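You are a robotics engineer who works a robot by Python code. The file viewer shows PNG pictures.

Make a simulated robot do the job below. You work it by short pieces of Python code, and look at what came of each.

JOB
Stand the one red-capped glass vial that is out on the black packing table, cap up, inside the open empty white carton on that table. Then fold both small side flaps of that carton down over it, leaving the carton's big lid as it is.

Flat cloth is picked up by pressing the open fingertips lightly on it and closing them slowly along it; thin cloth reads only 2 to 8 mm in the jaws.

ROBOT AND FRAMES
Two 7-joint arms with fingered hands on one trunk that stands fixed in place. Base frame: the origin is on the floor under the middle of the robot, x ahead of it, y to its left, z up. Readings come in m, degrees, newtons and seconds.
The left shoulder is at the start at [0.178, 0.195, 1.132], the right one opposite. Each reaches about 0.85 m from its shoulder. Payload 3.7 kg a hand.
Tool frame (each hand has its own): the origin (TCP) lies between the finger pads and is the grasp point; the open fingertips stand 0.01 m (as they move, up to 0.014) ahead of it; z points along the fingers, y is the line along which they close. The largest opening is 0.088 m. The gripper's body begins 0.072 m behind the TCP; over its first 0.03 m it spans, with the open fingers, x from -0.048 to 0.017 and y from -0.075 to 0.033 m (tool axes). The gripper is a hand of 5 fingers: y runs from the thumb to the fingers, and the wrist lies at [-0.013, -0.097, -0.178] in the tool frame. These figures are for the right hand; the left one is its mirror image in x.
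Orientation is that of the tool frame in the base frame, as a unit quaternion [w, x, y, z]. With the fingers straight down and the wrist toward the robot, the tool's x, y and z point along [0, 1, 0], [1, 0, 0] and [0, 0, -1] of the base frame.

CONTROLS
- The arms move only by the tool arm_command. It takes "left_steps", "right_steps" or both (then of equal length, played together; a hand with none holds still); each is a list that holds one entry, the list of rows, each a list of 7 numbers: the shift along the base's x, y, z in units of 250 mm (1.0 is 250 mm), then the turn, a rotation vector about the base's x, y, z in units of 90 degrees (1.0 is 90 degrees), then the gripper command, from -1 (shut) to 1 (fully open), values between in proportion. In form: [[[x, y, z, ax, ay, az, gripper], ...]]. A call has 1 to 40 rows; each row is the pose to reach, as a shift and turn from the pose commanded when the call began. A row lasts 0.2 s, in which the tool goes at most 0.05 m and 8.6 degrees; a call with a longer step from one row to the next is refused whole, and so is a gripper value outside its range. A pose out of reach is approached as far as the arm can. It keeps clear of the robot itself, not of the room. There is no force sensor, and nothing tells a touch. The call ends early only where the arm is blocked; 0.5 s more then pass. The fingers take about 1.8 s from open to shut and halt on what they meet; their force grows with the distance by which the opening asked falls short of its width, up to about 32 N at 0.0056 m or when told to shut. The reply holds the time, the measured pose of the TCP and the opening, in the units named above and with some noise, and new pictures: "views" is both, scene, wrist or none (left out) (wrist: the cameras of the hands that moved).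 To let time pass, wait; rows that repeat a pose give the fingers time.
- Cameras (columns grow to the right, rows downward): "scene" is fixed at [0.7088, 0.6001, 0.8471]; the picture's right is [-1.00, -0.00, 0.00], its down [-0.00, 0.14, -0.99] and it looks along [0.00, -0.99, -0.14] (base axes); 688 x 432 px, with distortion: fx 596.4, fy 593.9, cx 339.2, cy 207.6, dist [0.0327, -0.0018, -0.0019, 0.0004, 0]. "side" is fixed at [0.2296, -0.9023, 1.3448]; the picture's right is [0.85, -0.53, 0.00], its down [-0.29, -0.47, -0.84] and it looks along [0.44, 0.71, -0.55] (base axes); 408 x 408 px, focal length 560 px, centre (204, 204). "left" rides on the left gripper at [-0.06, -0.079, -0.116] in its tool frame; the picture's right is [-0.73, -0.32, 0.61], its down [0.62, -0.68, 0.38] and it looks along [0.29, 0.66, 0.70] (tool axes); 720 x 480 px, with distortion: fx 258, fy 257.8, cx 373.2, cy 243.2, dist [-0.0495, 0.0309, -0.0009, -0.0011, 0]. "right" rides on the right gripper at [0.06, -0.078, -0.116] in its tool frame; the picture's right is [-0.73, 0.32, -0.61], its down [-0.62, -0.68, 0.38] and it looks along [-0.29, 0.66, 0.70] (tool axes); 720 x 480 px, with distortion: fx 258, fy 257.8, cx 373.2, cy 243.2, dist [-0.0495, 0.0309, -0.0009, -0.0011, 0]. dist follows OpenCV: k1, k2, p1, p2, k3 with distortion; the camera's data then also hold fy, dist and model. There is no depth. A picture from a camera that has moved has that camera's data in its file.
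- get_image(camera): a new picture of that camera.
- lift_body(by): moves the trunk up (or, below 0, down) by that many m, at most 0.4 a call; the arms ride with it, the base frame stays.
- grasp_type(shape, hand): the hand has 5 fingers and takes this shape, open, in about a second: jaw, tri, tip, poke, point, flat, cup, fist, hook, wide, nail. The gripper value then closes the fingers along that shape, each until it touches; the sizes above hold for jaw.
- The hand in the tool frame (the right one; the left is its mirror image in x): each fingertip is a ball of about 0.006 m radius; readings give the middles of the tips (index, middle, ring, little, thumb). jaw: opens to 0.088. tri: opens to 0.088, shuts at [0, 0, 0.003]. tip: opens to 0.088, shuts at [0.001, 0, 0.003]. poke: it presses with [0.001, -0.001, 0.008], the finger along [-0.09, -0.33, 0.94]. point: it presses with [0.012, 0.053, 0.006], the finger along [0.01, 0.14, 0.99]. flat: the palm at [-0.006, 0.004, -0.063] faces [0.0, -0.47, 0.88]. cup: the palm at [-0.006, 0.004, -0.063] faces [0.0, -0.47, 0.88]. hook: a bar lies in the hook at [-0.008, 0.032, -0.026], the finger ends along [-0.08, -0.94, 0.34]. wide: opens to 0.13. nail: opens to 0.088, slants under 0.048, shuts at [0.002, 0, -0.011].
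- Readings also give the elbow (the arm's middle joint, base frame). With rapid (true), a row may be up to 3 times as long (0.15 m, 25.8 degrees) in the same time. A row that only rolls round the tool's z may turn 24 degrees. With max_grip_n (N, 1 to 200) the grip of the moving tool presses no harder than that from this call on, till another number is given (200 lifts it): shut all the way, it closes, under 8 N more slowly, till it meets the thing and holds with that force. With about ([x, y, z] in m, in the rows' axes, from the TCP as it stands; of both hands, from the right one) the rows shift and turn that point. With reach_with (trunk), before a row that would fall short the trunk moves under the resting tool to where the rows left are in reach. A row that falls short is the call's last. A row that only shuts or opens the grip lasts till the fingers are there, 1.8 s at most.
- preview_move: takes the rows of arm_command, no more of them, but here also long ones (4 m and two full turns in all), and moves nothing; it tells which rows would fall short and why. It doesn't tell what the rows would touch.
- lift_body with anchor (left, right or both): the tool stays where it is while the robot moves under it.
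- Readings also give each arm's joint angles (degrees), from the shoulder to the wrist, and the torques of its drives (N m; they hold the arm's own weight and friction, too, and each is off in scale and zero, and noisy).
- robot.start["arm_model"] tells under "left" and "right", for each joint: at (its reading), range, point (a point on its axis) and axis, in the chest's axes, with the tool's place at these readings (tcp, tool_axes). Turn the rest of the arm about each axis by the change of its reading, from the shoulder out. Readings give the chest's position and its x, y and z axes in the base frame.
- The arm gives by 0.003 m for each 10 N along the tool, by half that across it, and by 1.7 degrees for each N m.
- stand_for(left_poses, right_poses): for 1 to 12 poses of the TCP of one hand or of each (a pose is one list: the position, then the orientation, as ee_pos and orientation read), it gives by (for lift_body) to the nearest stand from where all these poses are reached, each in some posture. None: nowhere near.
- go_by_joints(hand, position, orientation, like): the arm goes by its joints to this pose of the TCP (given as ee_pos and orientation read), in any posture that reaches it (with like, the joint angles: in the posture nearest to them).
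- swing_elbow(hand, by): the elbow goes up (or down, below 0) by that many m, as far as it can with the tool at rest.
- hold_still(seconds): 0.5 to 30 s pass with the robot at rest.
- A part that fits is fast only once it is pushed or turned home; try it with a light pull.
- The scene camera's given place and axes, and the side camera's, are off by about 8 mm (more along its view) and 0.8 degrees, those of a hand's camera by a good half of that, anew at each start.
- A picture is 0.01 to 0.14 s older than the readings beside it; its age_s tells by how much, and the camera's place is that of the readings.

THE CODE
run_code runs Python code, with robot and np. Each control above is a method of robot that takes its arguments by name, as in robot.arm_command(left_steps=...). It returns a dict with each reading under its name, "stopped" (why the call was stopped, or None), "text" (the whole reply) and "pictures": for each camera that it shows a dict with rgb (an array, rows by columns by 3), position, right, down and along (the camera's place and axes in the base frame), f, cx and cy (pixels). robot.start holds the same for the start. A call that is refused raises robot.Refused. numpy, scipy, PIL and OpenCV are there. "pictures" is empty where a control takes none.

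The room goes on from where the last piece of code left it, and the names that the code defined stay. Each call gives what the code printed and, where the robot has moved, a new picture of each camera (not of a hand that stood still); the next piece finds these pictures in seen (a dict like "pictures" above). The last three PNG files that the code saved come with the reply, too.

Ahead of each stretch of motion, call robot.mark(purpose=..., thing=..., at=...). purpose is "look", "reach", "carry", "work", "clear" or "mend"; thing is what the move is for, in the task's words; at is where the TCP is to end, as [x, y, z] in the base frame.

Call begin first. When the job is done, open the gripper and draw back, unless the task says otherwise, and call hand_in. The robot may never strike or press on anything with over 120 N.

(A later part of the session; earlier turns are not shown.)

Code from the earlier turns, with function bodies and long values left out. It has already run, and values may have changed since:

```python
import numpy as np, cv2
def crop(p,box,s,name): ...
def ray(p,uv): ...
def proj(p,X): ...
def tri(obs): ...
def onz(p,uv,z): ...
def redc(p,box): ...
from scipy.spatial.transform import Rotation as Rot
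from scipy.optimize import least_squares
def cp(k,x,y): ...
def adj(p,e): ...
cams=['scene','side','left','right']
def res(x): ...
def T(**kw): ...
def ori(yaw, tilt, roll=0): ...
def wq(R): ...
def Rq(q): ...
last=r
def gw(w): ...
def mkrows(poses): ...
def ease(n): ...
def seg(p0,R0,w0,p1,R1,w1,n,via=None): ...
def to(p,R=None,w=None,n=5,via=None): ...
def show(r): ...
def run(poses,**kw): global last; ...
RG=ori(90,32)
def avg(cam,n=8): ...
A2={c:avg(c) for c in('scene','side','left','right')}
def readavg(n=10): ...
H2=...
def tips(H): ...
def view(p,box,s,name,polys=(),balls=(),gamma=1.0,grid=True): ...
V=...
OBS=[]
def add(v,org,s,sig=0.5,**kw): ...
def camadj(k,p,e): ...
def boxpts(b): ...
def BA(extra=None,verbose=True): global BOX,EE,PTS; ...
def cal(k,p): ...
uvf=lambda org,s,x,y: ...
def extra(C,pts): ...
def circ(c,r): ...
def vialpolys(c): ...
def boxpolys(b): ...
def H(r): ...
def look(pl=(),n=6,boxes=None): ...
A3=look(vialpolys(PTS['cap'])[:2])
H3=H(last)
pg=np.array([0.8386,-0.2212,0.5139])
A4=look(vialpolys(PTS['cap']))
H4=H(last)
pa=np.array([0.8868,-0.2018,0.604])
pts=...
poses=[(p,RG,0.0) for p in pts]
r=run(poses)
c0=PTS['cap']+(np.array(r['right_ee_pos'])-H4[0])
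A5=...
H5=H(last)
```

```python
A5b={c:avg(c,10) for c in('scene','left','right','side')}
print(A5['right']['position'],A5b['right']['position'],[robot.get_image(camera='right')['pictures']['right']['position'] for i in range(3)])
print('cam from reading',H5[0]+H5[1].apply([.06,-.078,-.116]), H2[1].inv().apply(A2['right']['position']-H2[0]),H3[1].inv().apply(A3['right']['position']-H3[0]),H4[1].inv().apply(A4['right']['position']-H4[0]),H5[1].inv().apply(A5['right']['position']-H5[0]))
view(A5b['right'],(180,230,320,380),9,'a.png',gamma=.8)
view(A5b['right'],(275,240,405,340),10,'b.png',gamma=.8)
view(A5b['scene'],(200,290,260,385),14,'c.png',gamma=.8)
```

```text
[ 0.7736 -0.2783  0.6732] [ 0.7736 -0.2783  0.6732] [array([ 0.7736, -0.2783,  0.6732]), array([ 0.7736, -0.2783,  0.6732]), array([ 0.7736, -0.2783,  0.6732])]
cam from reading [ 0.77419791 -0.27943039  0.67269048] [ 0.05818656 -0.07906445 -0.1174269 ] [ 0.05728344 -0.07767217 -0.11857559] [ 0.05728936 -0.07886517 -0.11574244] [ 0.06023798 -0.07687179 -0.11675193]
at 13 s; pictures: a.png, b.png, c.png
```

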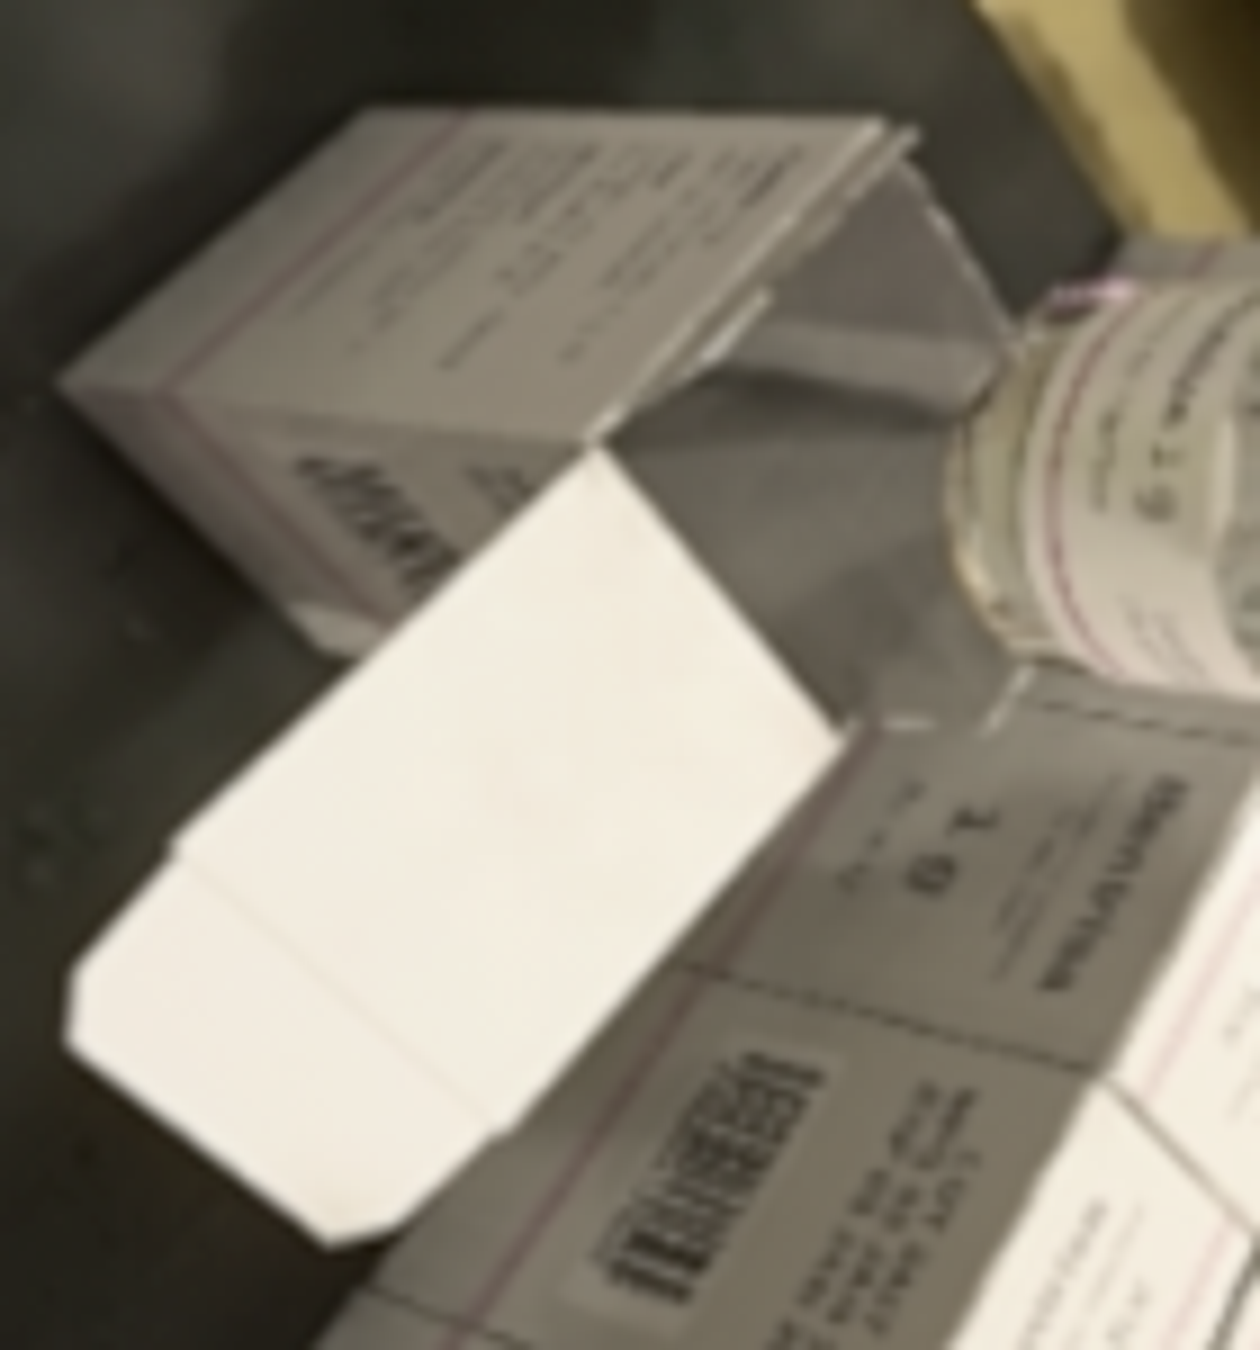

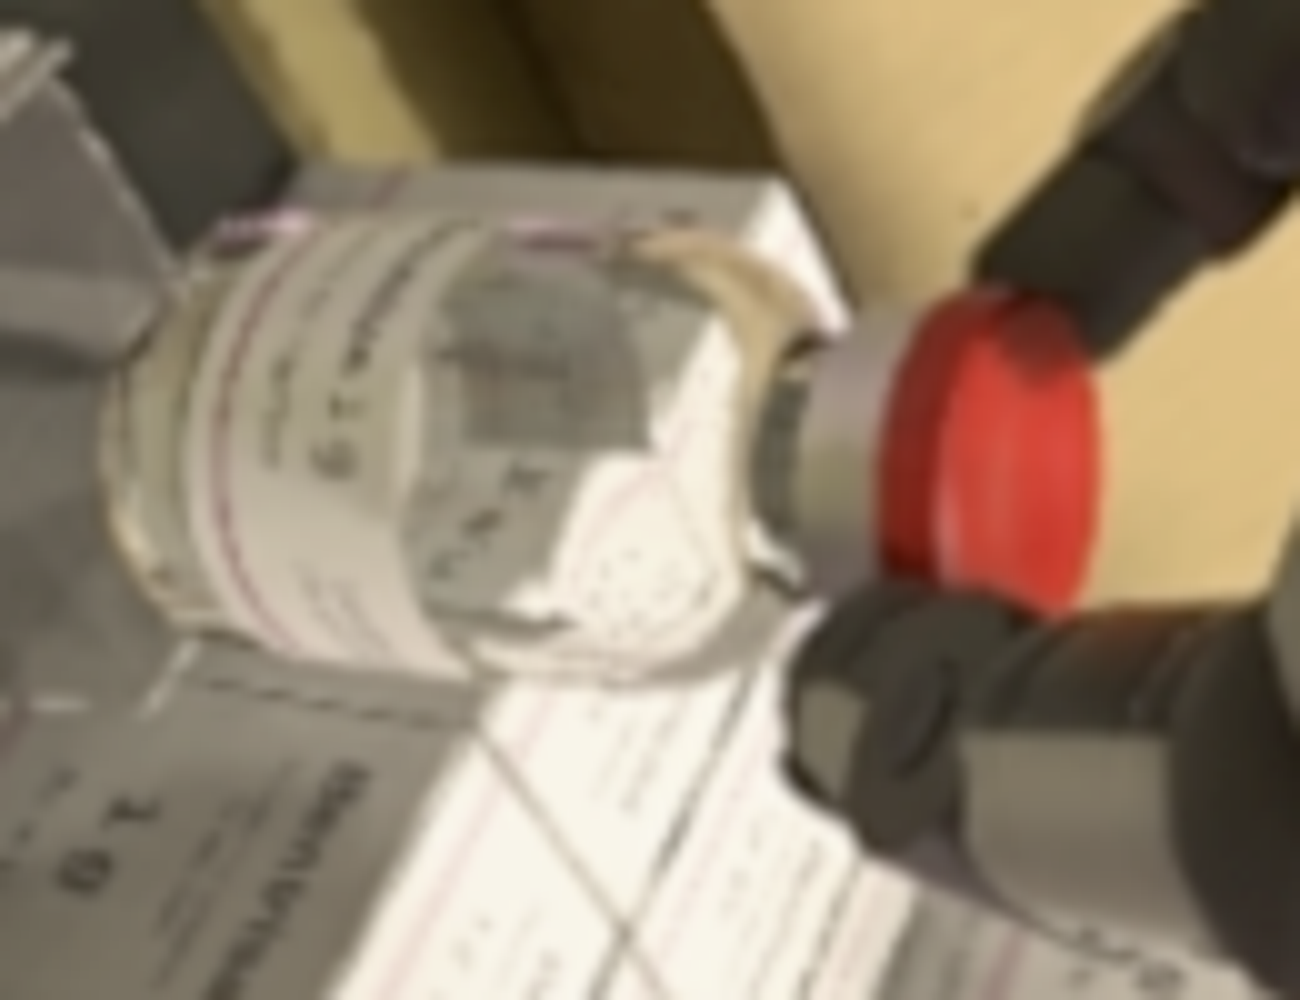

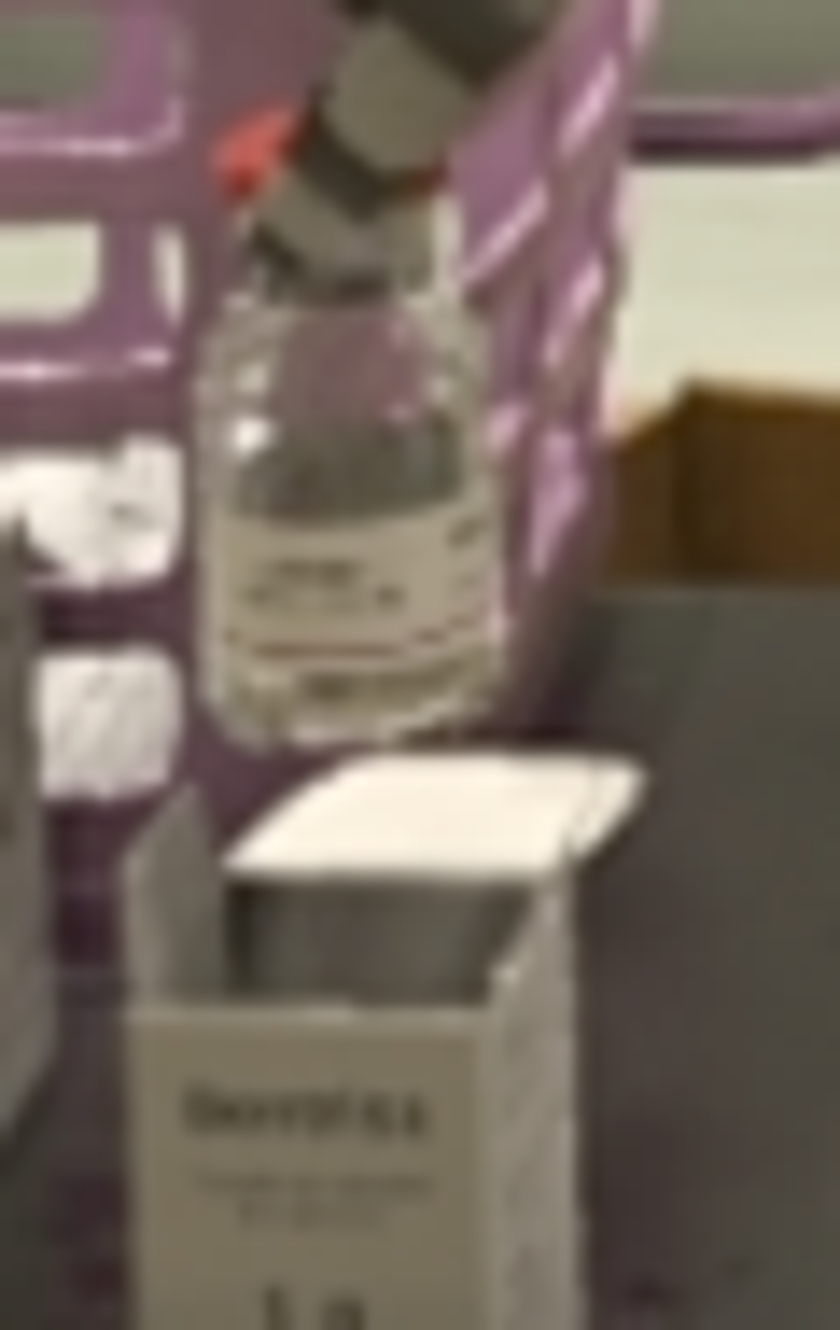

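```python
V['R3']=('right',A3['right']);V['R5']=('right',A5b['right'])
add('R5',(180,230),9,Bmp=(365,110),Bmm=(55,385),Bpm=(320,650),Tmp=(885,120),Tmm=(597,440),Tpm=(843,738),Fm=(990,728),Np=(915,135),Nm=(767,292),s3=(1100,1075))
add('R5',(275,240),10,sBL=(300,165),sTL=(775,180))
add('R2',(245,230),7,0.8,Np=(918,437),Nm=(850,600))
add('L1',(485,55),11,0.8,Np=(285,530),Nm=(428,402))
add('sc',(200,290),14,0.8,Nm=(565,845))
del V['R3']
import inspect
_BA_src=None
def BA2():
    global EE,BOX,PTS
    b0=BOX.copy();bn=boxpts(b0);free=sorted({o[1] for o in OBS}-set(bn))
    X0=[PTS[n] if n in PTS else tri([(cal(*V[o[0]]),o[2]) for o in OBS if o[1]==n])[0] for n in free]
    vs=list(V);n0=24+6*len(vs)
    def cams_(x):
        E=x[:24].reshape(4,6);D=x[24:n0].reshape(-1,6)
        return {v:adj(camadj(V[v][0],V[v][1],E[cams.index(V[v][0])]),D[i]) for i,v in enumerate(vs)}
    def pts_(x):
        pts=boxpts(x[n0:n0+7]);pts.update(zip(free,x[n0+7:].reshape(-1,3)));return pts
    def res(x):
        C=cams_(x);pts=pts_(x);r=[]
        for v in vs:
            ob=[o for o in OBS if o[0]==v]
            r+=list(((proj(C[v],np.array([pts[o[1]] for o in ob]))-np.array([o[2] for o in ob]))/np.array([o[3] for o in ob])[:,None]).ravel())
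        E=x[:24].reshape(4,6);D=x[24:n0].reshape(-1,6)
        for i in range(4):
            s=1 if i<2 else .55
            r+=list(E[i,:3]/(0.005*s))+list(E[i,3:]/(np.radians(.5)*s))
        for i,v in enumerate(vs):
            s=1e-2 if V[v][0] in('scene','side') else 1
            r+=list(D[i,:3]/(0.001*s))+list(D[i,3:]/(np.radians(.2)*s))
        return np.r_[r,extra(C,pts)]
    so=least_squares(res,np.r_[EE.ravel(),np.zeros(n0-24),b0,np.ravel(X0)],loss='soft_l1',x_scale=1e-3)
    EE=so.x[:24].reshape(4,6);BOX=so.x[n0:n0+7];PTS=pts_(so.x);C=cams_(so.x)
    print('cost',so.cost,'box',BOX.round(4));print({n:PTS[n].round(4).tolist() for n in('Fp','Fm','Np','Nm','cap','Lp','Lm')});print('D',so.x[24:n0].reshape(-1,6).round(4))
    for o in OBS:
        e=proj(C[o[0]],PTS[o[1]])[0]-o[2]
        if np.linalg.norm(e)>1.2:print('out',o[0],o[1],e.round(1))
    return C
C=BA2()
def fitvial(edges,rims,x0):
    # x: bottom centre xyz, tilt x, tilt y, radius
    def ax(x): a=np.array([x[3],x[4],1.]);return a/np.linalg.norm(a)
    def res(x):
        r=[]
        for p,uv,s in edges:
            o,v=ray(p,uv);n=np.cross(v,ax(x));n/=np.linalg.norm(n);r.append((abs(n@(o-x[:3]))-x[5])/s)
        for p,uv,h,rad,s in rims:
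            o,v=ray(p,uv);c=x[:3]+ax(x)*h;t=((c-o)@ax(x))/(v@ax(x));r.append((np.linalg.norm(o+t*v-c)-rad)*abs(v@ax(x))/s)
        return np.array(r)
    so=least_squares(res,x0,x_scale=[1e-3]*3+[.02,.02,1e-3]);print('vial',so.x.round(4),'sd',np.sqrt(np.diag(np.linalg.inv(so.jac.T@so.jac))).round(4),'res',so.fun.round(1));return so.x
def vp(x):
    a=np.array([x[3],x[4],1.]);a/=np.linalg.norm(a);R=Rot.align_vectors([a],[[0,0,1]])[0]
    return [list(x[:3]+R.apply(np.array(circ([0,0,h],r_)))) for h,r_ in((.0015,x[5]),(.037,x[5]),(.0485,.010),(.055,.0113),(.059,.0113))]
ed=[(C['R5'],uvf((275,240),10,*q),.0004) for q in[(330,212),(500,222),(650,232),(250,650),(450,675),(620,688)]]
ed+=[(C['sc'],uvf((200,290),14,*q),.0006) for q in[(197,400),(205,680),(494,400),(505,650)]]
ed+=[(C['L1'],uvf((470,0),8,*q),.0008) for q in[(212,610),(235,700),(365,520),(397,625)]]
rm=[(C['R5'],uvf((275,240),10,*q),h,rad,.0004) for q,h,rad in[((1100,460),.059,.0113),((940,480),.059,.0113),((878,480),.055,.0113),((100,450),.0015,.0148)]]
rm+=[(C['sc'],uvf((200,290),14,350,750),.0005,.014,.0006)]
xv=fitvial(ed,rm,np.array([.888,-.2,.548,0,0,.015]))
pl=vp(xv)+boxpolys(BOX)
view(C['R5'],(180,220,410,390),6,'a.png',polys=pl,gamma=.8)
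view(cal('scene',A5b['scene']),(200,290,260,385),12,'b.png',polys=pl,gamma=.8)
view(dict(C['L1'],rgb=A5b['left']['rgb']),(480,30,560,145),10,'c.png',polys=pl,gamma=.8)
```

```text
cost 51.63274060176055 box [ 0.8883 -0.2005 -0.0459  0.0355  0.0355  0.5237  0.4567]
{'Fp': [0.9083, -0.1906, 0.5355], 'Fm': [0.9071, -0.2145, 0.5349], 'Np': [0.8683, -0.1867, 0.5331], 'Nm': [0.867, -0.2052, 0.5329], 'cap': [0.8397, -0.2205, 0.5146], 'Lp': [0.8995, -0.2648, 0.5181], 'Lm': [0.8705, -0.263, 0.5176]}
D [[ 0.     -0.      0.     -0.     -0.      0.    ]
 [-0.     -0.     -0.      0.      0.     -0.    ]
 [-0.0002  0.0001  0.0001 -0.0015  0.0016  0.002 ]
 [ 0.0001  0.0001  0.0001  0.0011  0.0003 -0.0009]
 [ 0.0003 -0.0001 -0.0002 -0.0004  0.0024 -0.0001]
 [ 0.0002  0.0004  0.0002  0.0011  0.0005  0.0021]
 [-0.0004  0.0003  0.0001  0.0008 -0.0016 -0.0015]
 [ 0.0009 -0.0016 -0.0003  0.0016 -0.0017  0.0003]]
out L0 sTL [-0.1 -1.4]
out L0 U [-1.7  1.7]
out R2 Nm [ 0.9 -5.3]
out L1 Nm [-1.9  3.1]
vial [ 0.8879 -0.2027  0.5472 -0.012   0.0103  0.0144] sd [0.0003 0.0003 0.0003 0.0124 0.0134 0.0001] res [ 0.5 -0.1 -0.8  0.6  0.3 -1.1  0.1  0.1  0.1  1.  -0.6  0.7 -0.9  0.3
 -0.9  0.4 -0.2 -0.9 -0.5]
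at 13 s; pictures: a.png, b.png, c.png
```

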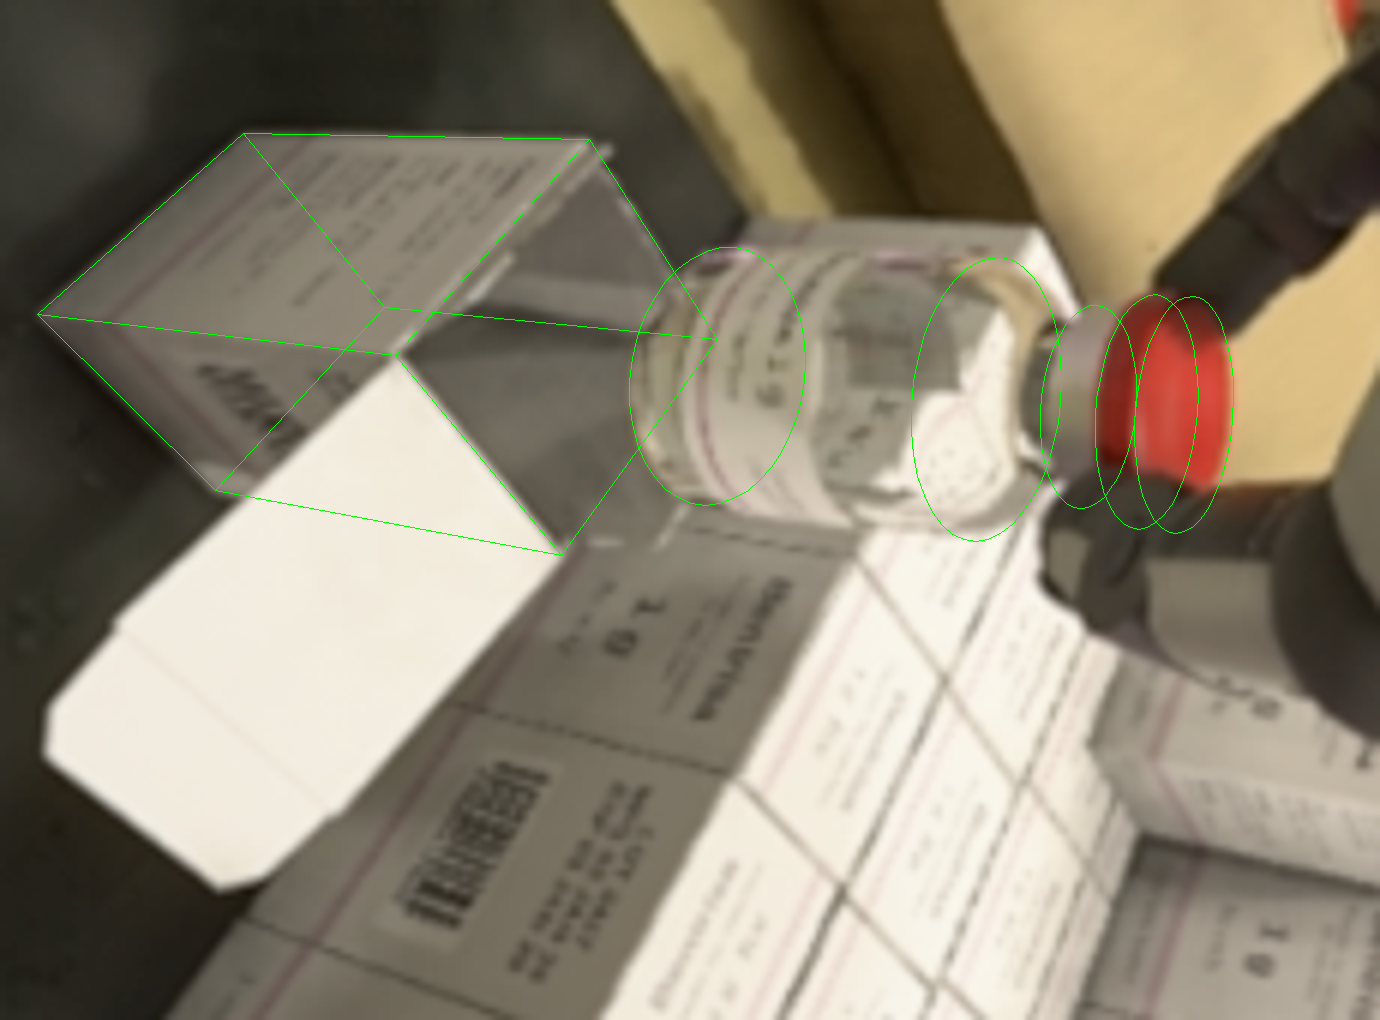

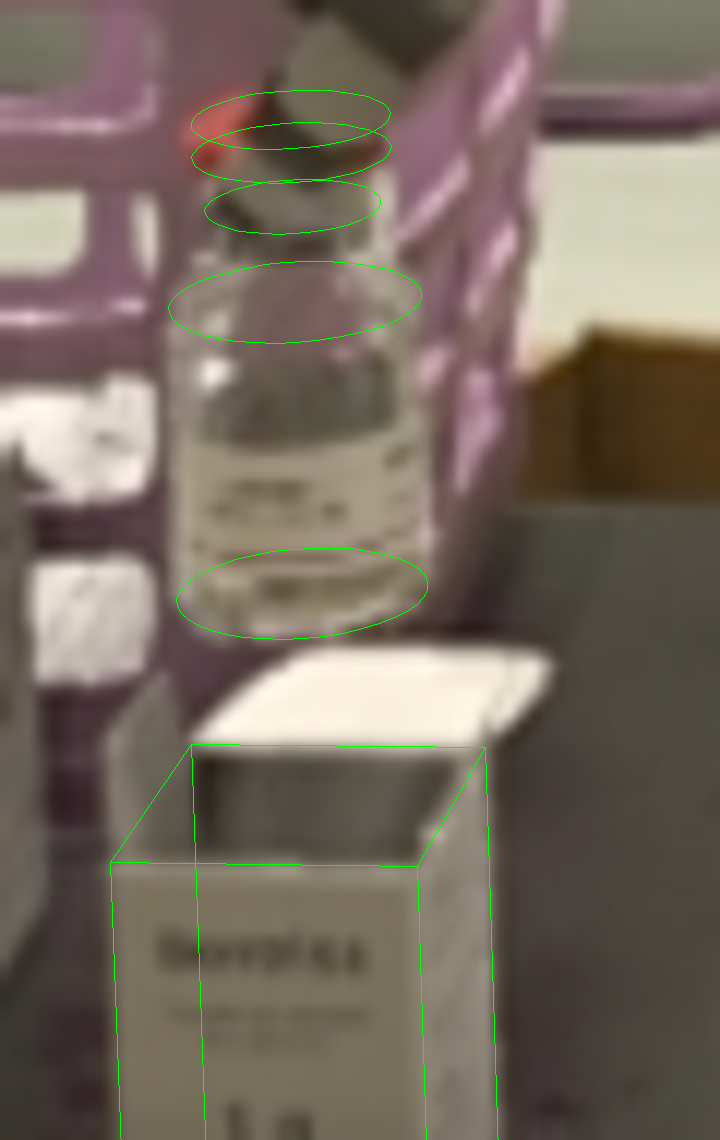

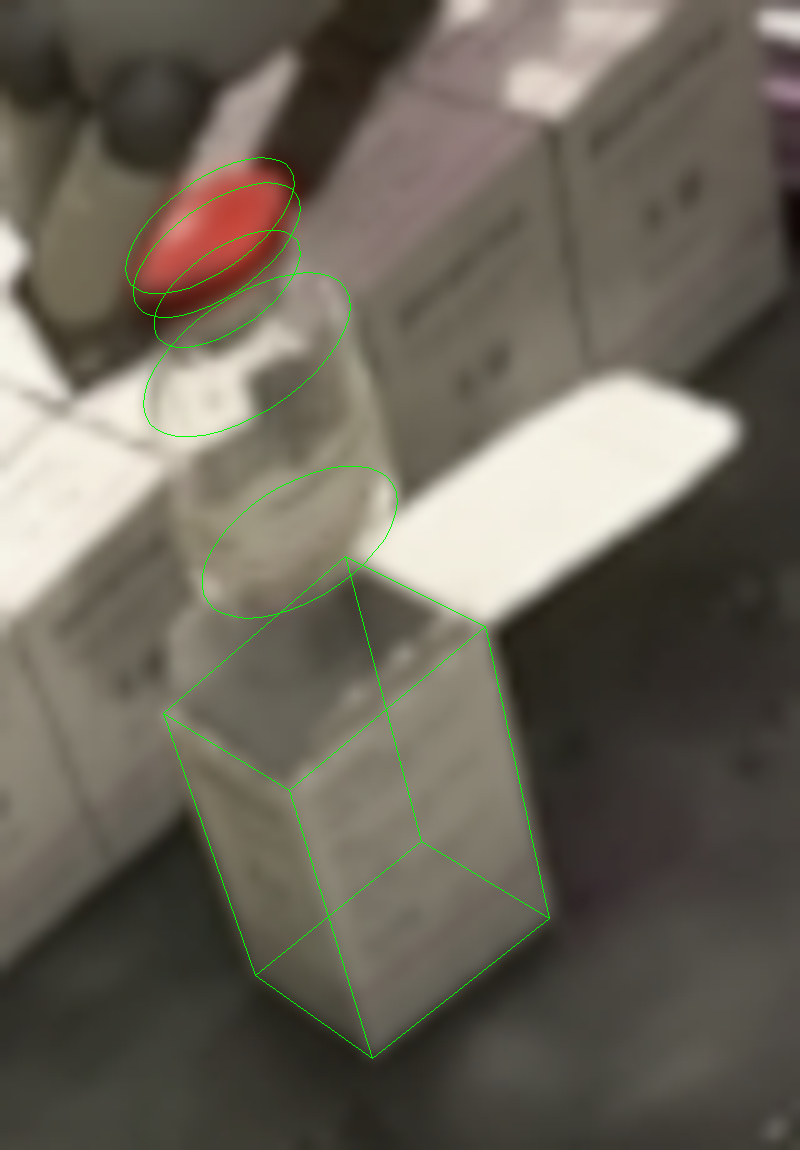

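```python
pb=pa+[0.0005,0.002,-0.020]
robot.mark(purpose="carry",thing="red-capped glass vial",at=list(pb))
r=run([(pa+[.0003,.0013,-.004],RG,0),(pa+[.0005,.002,-.010],RG,0),(pa+[.0005,.002,-.016],RG,0),(pb,RG,0)])
A6={c:avg(c,8) for c in('scene','left','right')};H6=H(last)
def track(p,ref,refcam,pts,win=9):
    # refine the pose of picture p from patches round known points in a reference view
    out=[]
    g0=cv2.cvtColor(ref['rgb'],cv2.COLOR_RGB2GRAY).astype(np.float32);g1=cv2.cvtColor(p['rgb'],cv2.COLOR_RGB2GRAY).astype(np.float32)
    return out
x6=xv.copy();x6[:3]+=pb-pa
pl=vp(x6)+boxpolys(BOX)
view(cal('right',A6['right']),(200,230,400,380),7,'a.png',polys=pl,gamma=.8)
view(cal('scene',A6['scene']),(200,300,260,395),12,'b.png',polys=pl,gamma=.8)
view(dict(C['L1'],rgb=A6['left']['rgb']),(480,40,560,145),10,'c.png',polys=pl,gamma=.8)
```

```text
stopped None t 14.2
pos [0.8852, -0.2002, 0.5844] cmd [ 0.8873 -0.1998  0.584 ] roterr [-0.08 -0.16 -0.14] open 0.0206
tips [[-0.0003, 0.0158, 0.0025], [-0.007, -0.0018, -0.0488], [-0.0209, -0.0042, -0.0544], [-0.0312, -0.0033, -0.0594], [-0.0015, -0.0147, 0.0024]]
q [96.9, 31.9, -43.2, 61.3, 85.5, -52.4, -99.8] elbow [0.501, -0.3523, 0.781] tau [17.96, 5.7, 3.95, 2.37, 0.5, 0.57, -0.05] chest [0.268, 0.0, 0.9921]
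at 14 s; pictures: scene, right, side, a.png, b.png, c.png
```

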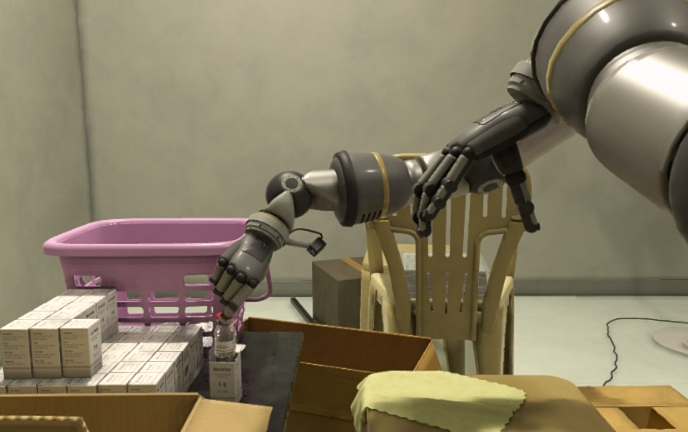

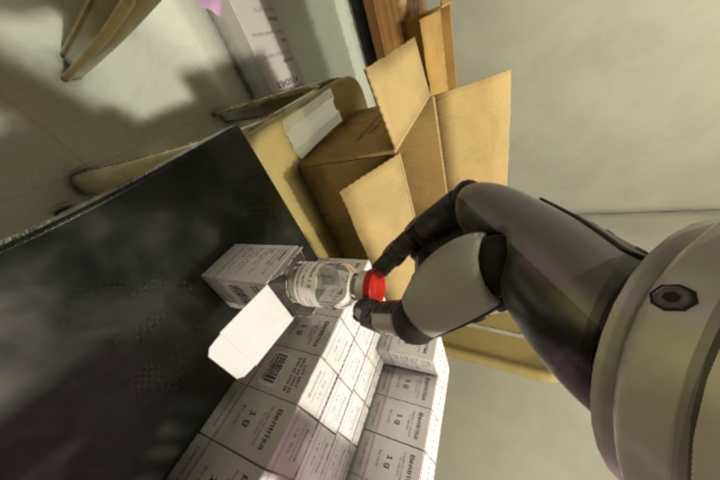

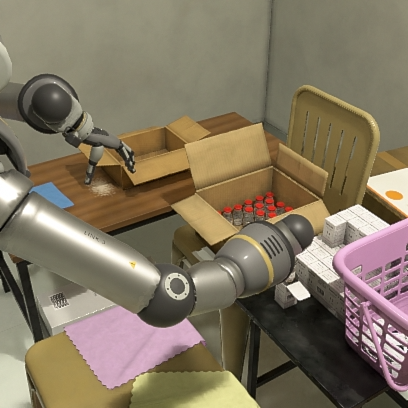

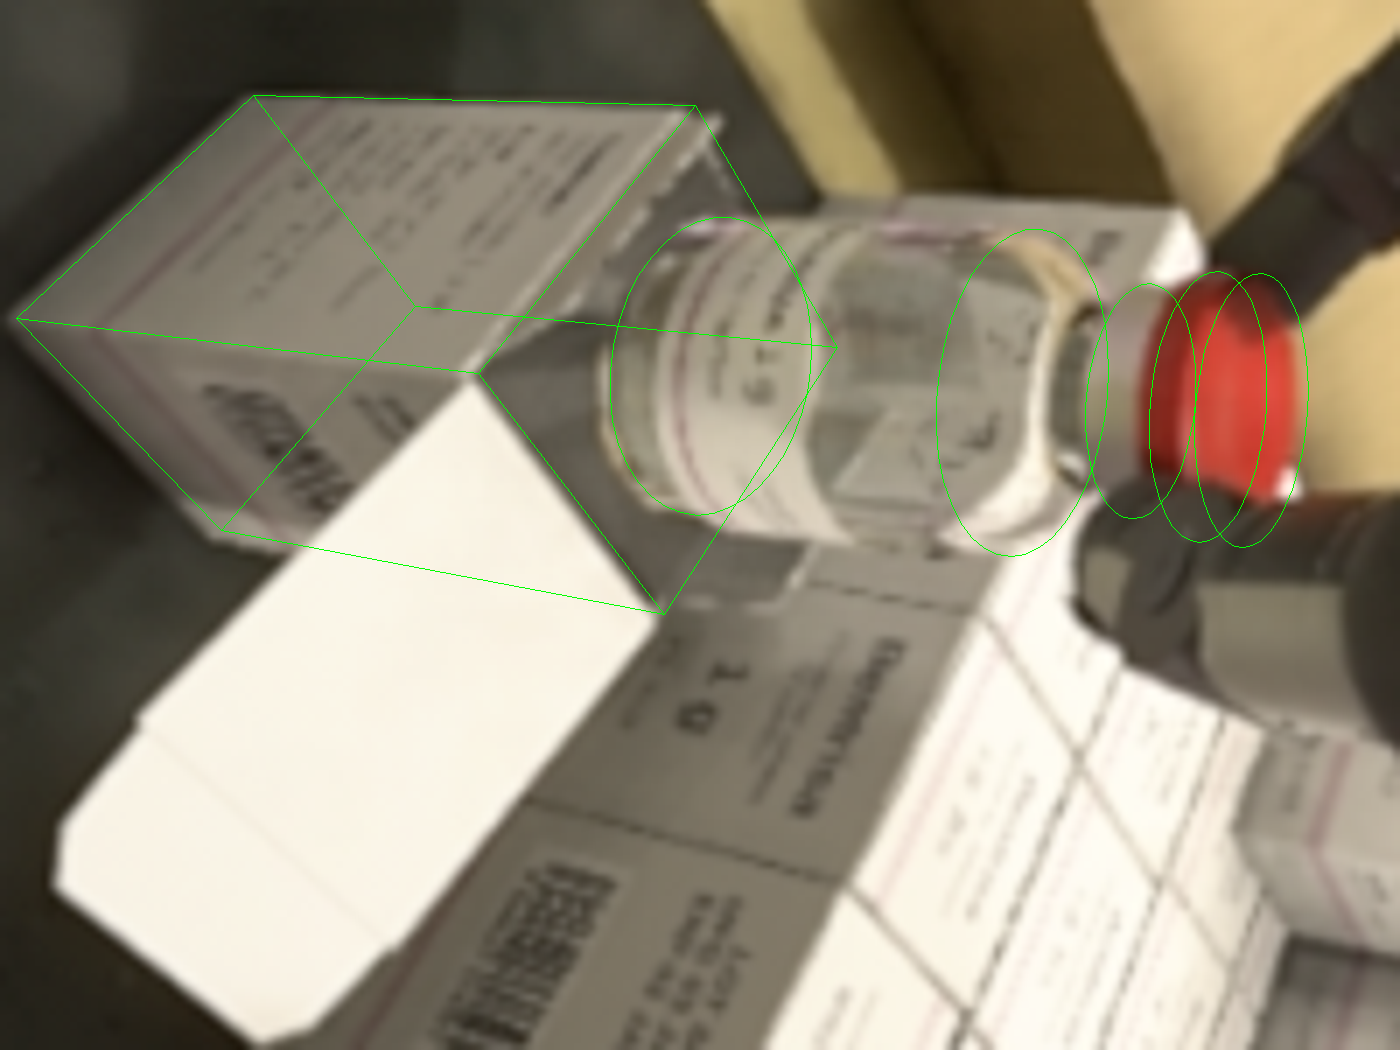

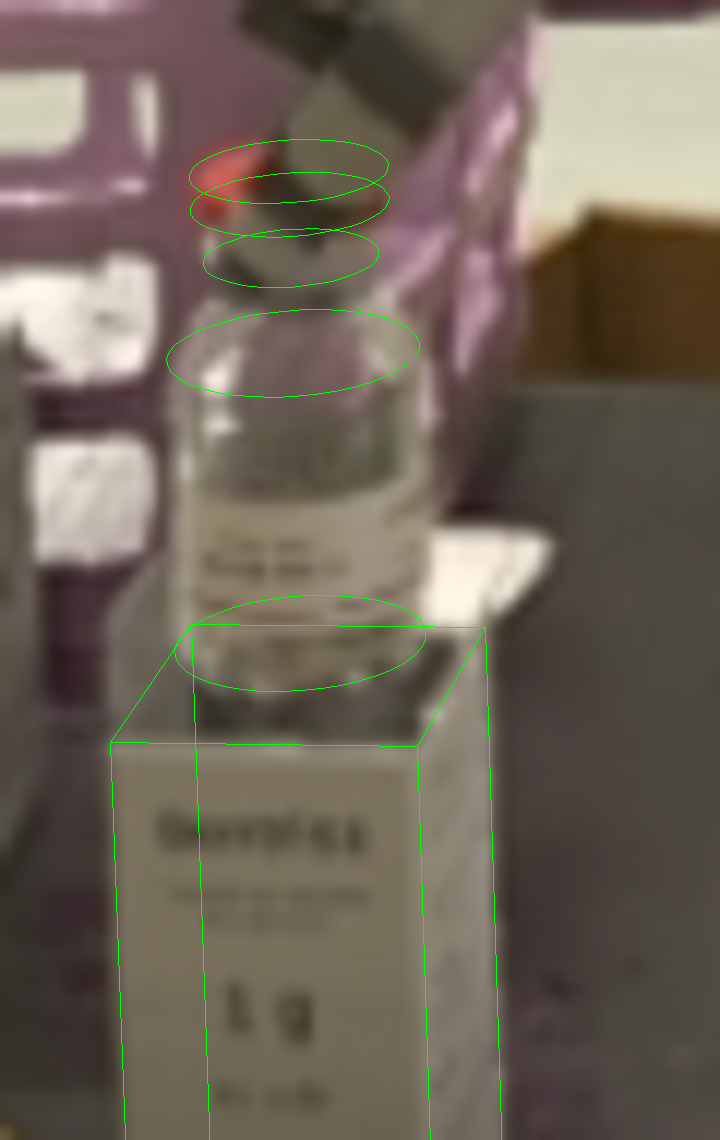

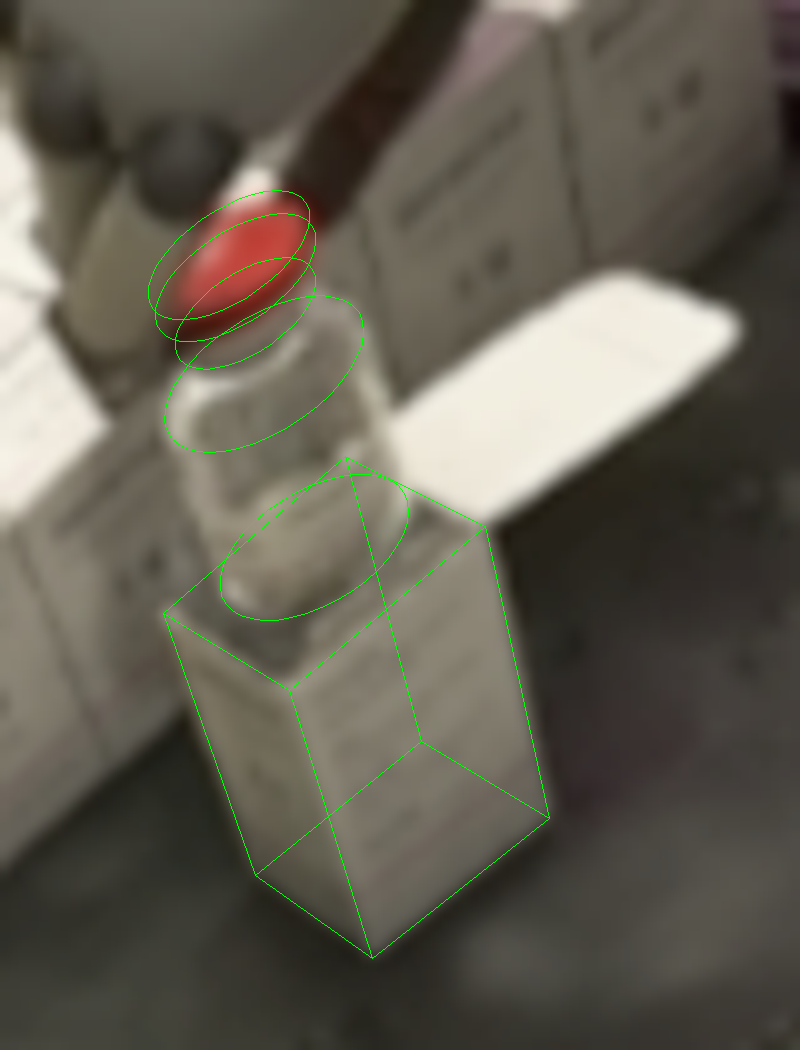

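```python
pc=np.array([pb[0]+.0005,pb[1],0.5335])
robot.mark(purpose="carry",thing="red-capped glass vial",at=list(pc))
zs=[.580,.574,.566,.557,.548,.541,.536,.5335]
r=run([(np.array([pc[0],pc[1],z]),RG,0) for z in zs])
x7=xv.copy();x7[:3]+=pc-pa
A7=look(boxpolys(BOX),boxes={'scene':((195,310,265,405),11),'right':((270,235,430,385),7),'left':((480,50,570,145),10)});H7=H(last)
```

```text
stopped None t 16.1
pos [0.8878, -0.1996, 0.5332] cmd [ 0.8878 -0.1998  0.5335] roterr [-0.08 -0.16 -0.14] open 0.0207
tips [[-0.0003, 0.0158, 0.0025], [-0.007, -0.0018, -0.0488], [-0.0209, -0.0042, -0.0544], [-0.0312, -0.0033, -0.0594], [0.0003, -0.0148, 0.0018]]
q [95.7, 26.7, -41.6, 50.4, 87.6, -50.1, -110.1] elbow [0.5061, -0.3294, 0.7662] tau [18.08, 5.44, 3.23, 2.8, 0.45, 0.47, 0.04] chest [0.268, 0.0, 0.9921]
tips [[ 0.8894 -0.1838  0.5312]
 [ 0.8885 -0.2144  0.5315]] mid [ 0.8889 -0.1991  0.5314]
at 16 s; pictures: scene, right, side, a.png, b.png, c.png
```

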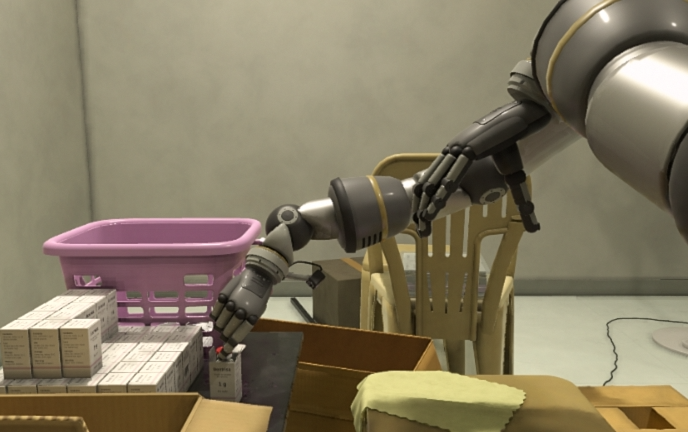

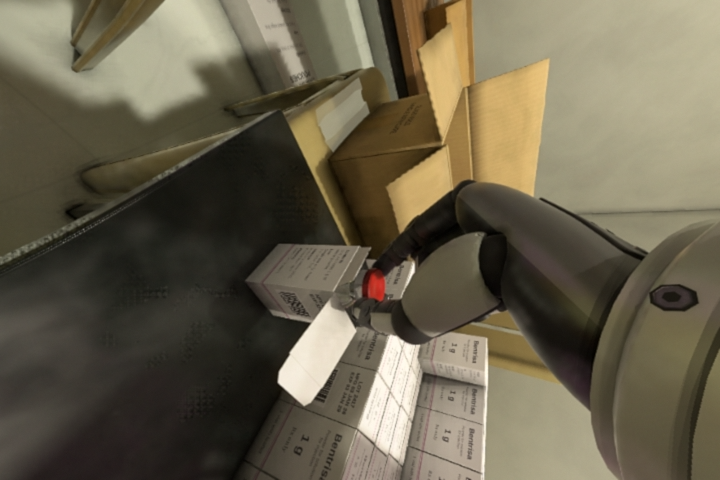

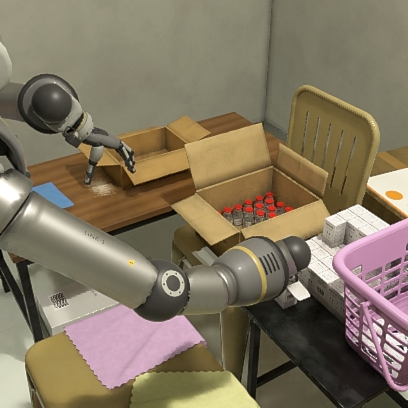

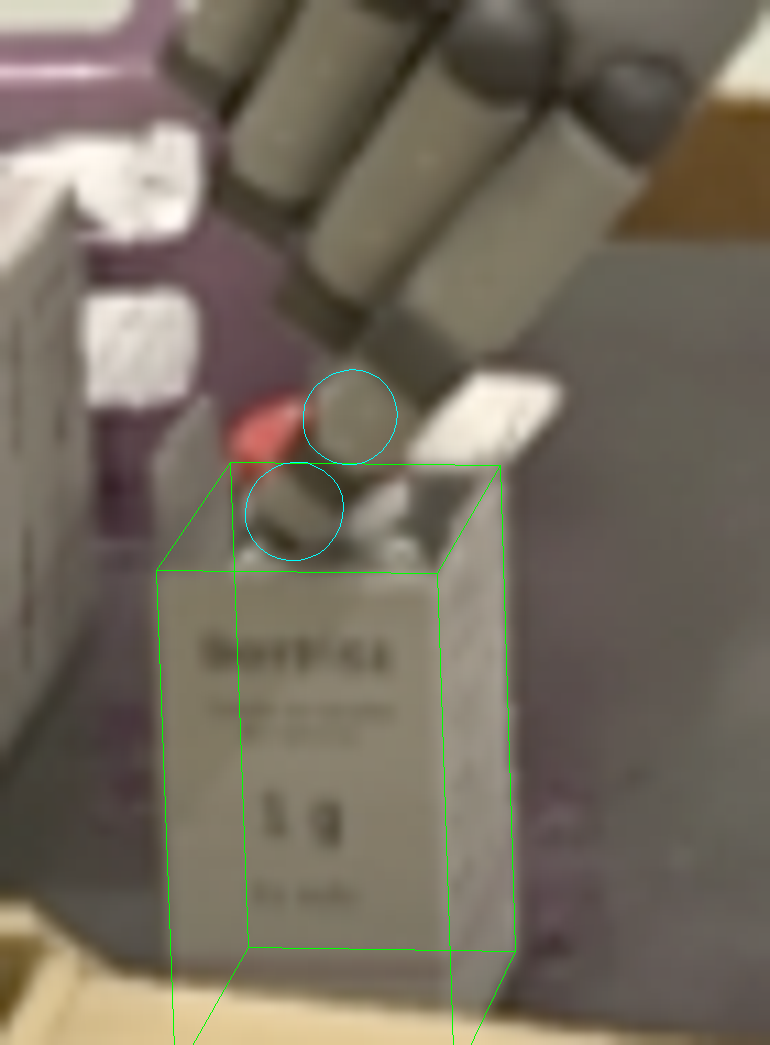

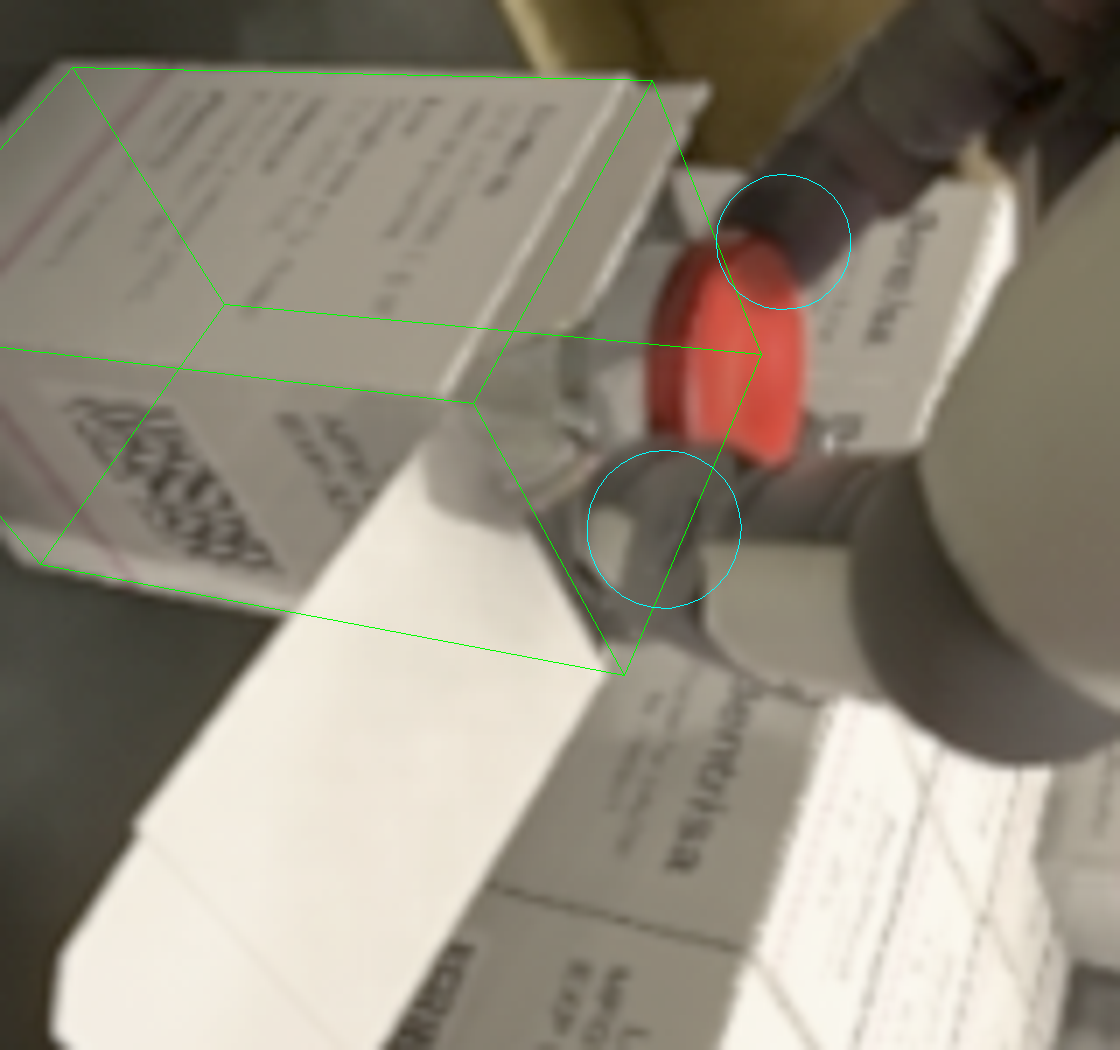

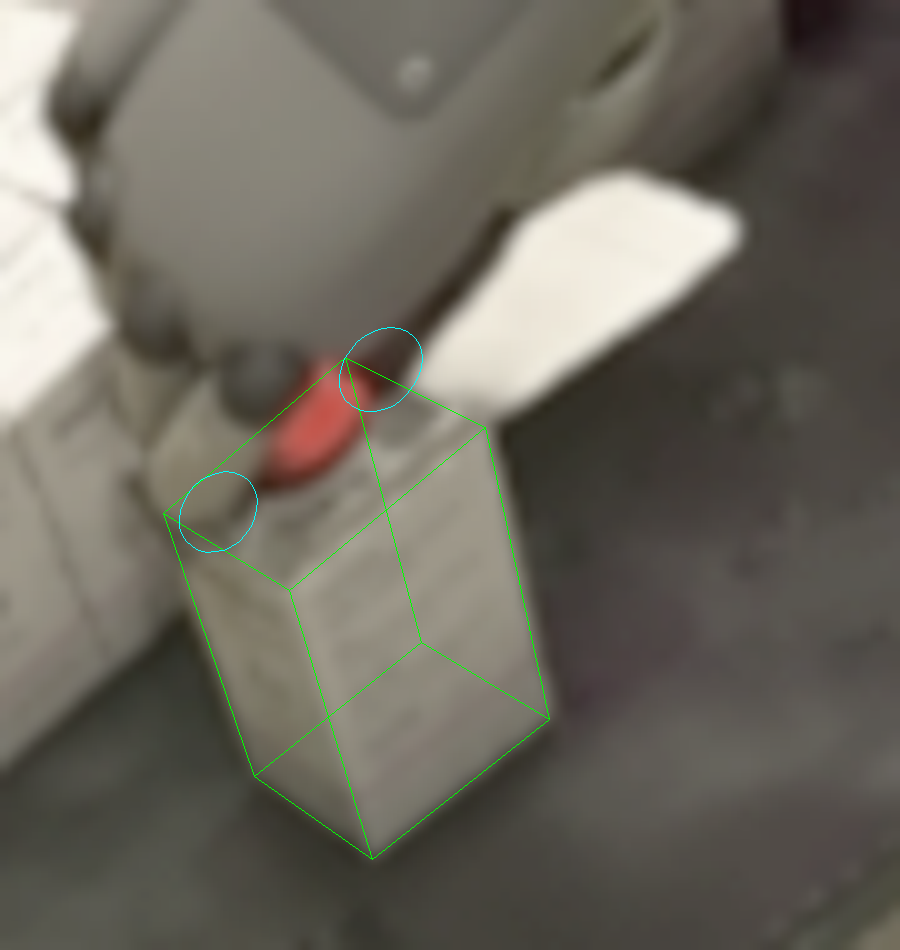

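```python
pd=pc+[0,0,-0.001]
robot.mark(purpose="clear",thing="red-capped glass vial",at=list(pd))
r=run([(pd,RG,0.0),(pd,RG,0.028)])
A8=look(boxpolys(BOX),boxes={'scene':((195,310,265,405),11),'right':((270,235,430,385),7),'left':((480,50,570,145),10)});H8=H(last)
```

```text
stopped None t 17.4
pos [0.887, -0.2001, 0.5328] cmd [ 0.8878 -0.1998  0.5325] roterr [-0.08 -0.16 -0.14] open 0.0272
tips [[-0.0006, 0.0189, 0.0032], [-0.007, -0.0018, -0.0488], [-0.0209, -0.0042, -0.0544], [-0.0307, -0.0054, -0.059], [0.0011, -0.019, 0.0018]]
q [95.7, 26.6, -41.5, 50.1, 87.7, -50.2, -110.5] elbow [0.5037, -0.3277, 0.7677] tau [18.29, 5.51, 3.07, 2.53, 0.49, 0.36, -0.02] chest [0.2679, 0.0, 0.9921]
tips [[ 0.8893 -0.1812  0.5304]
 [ 0.887  -0.2191  0.5307]] mid [ 0.8881 -0.2002  0.5306]
at 17 s; pictures: scene, right, side, a.png, b.png, c.png
```

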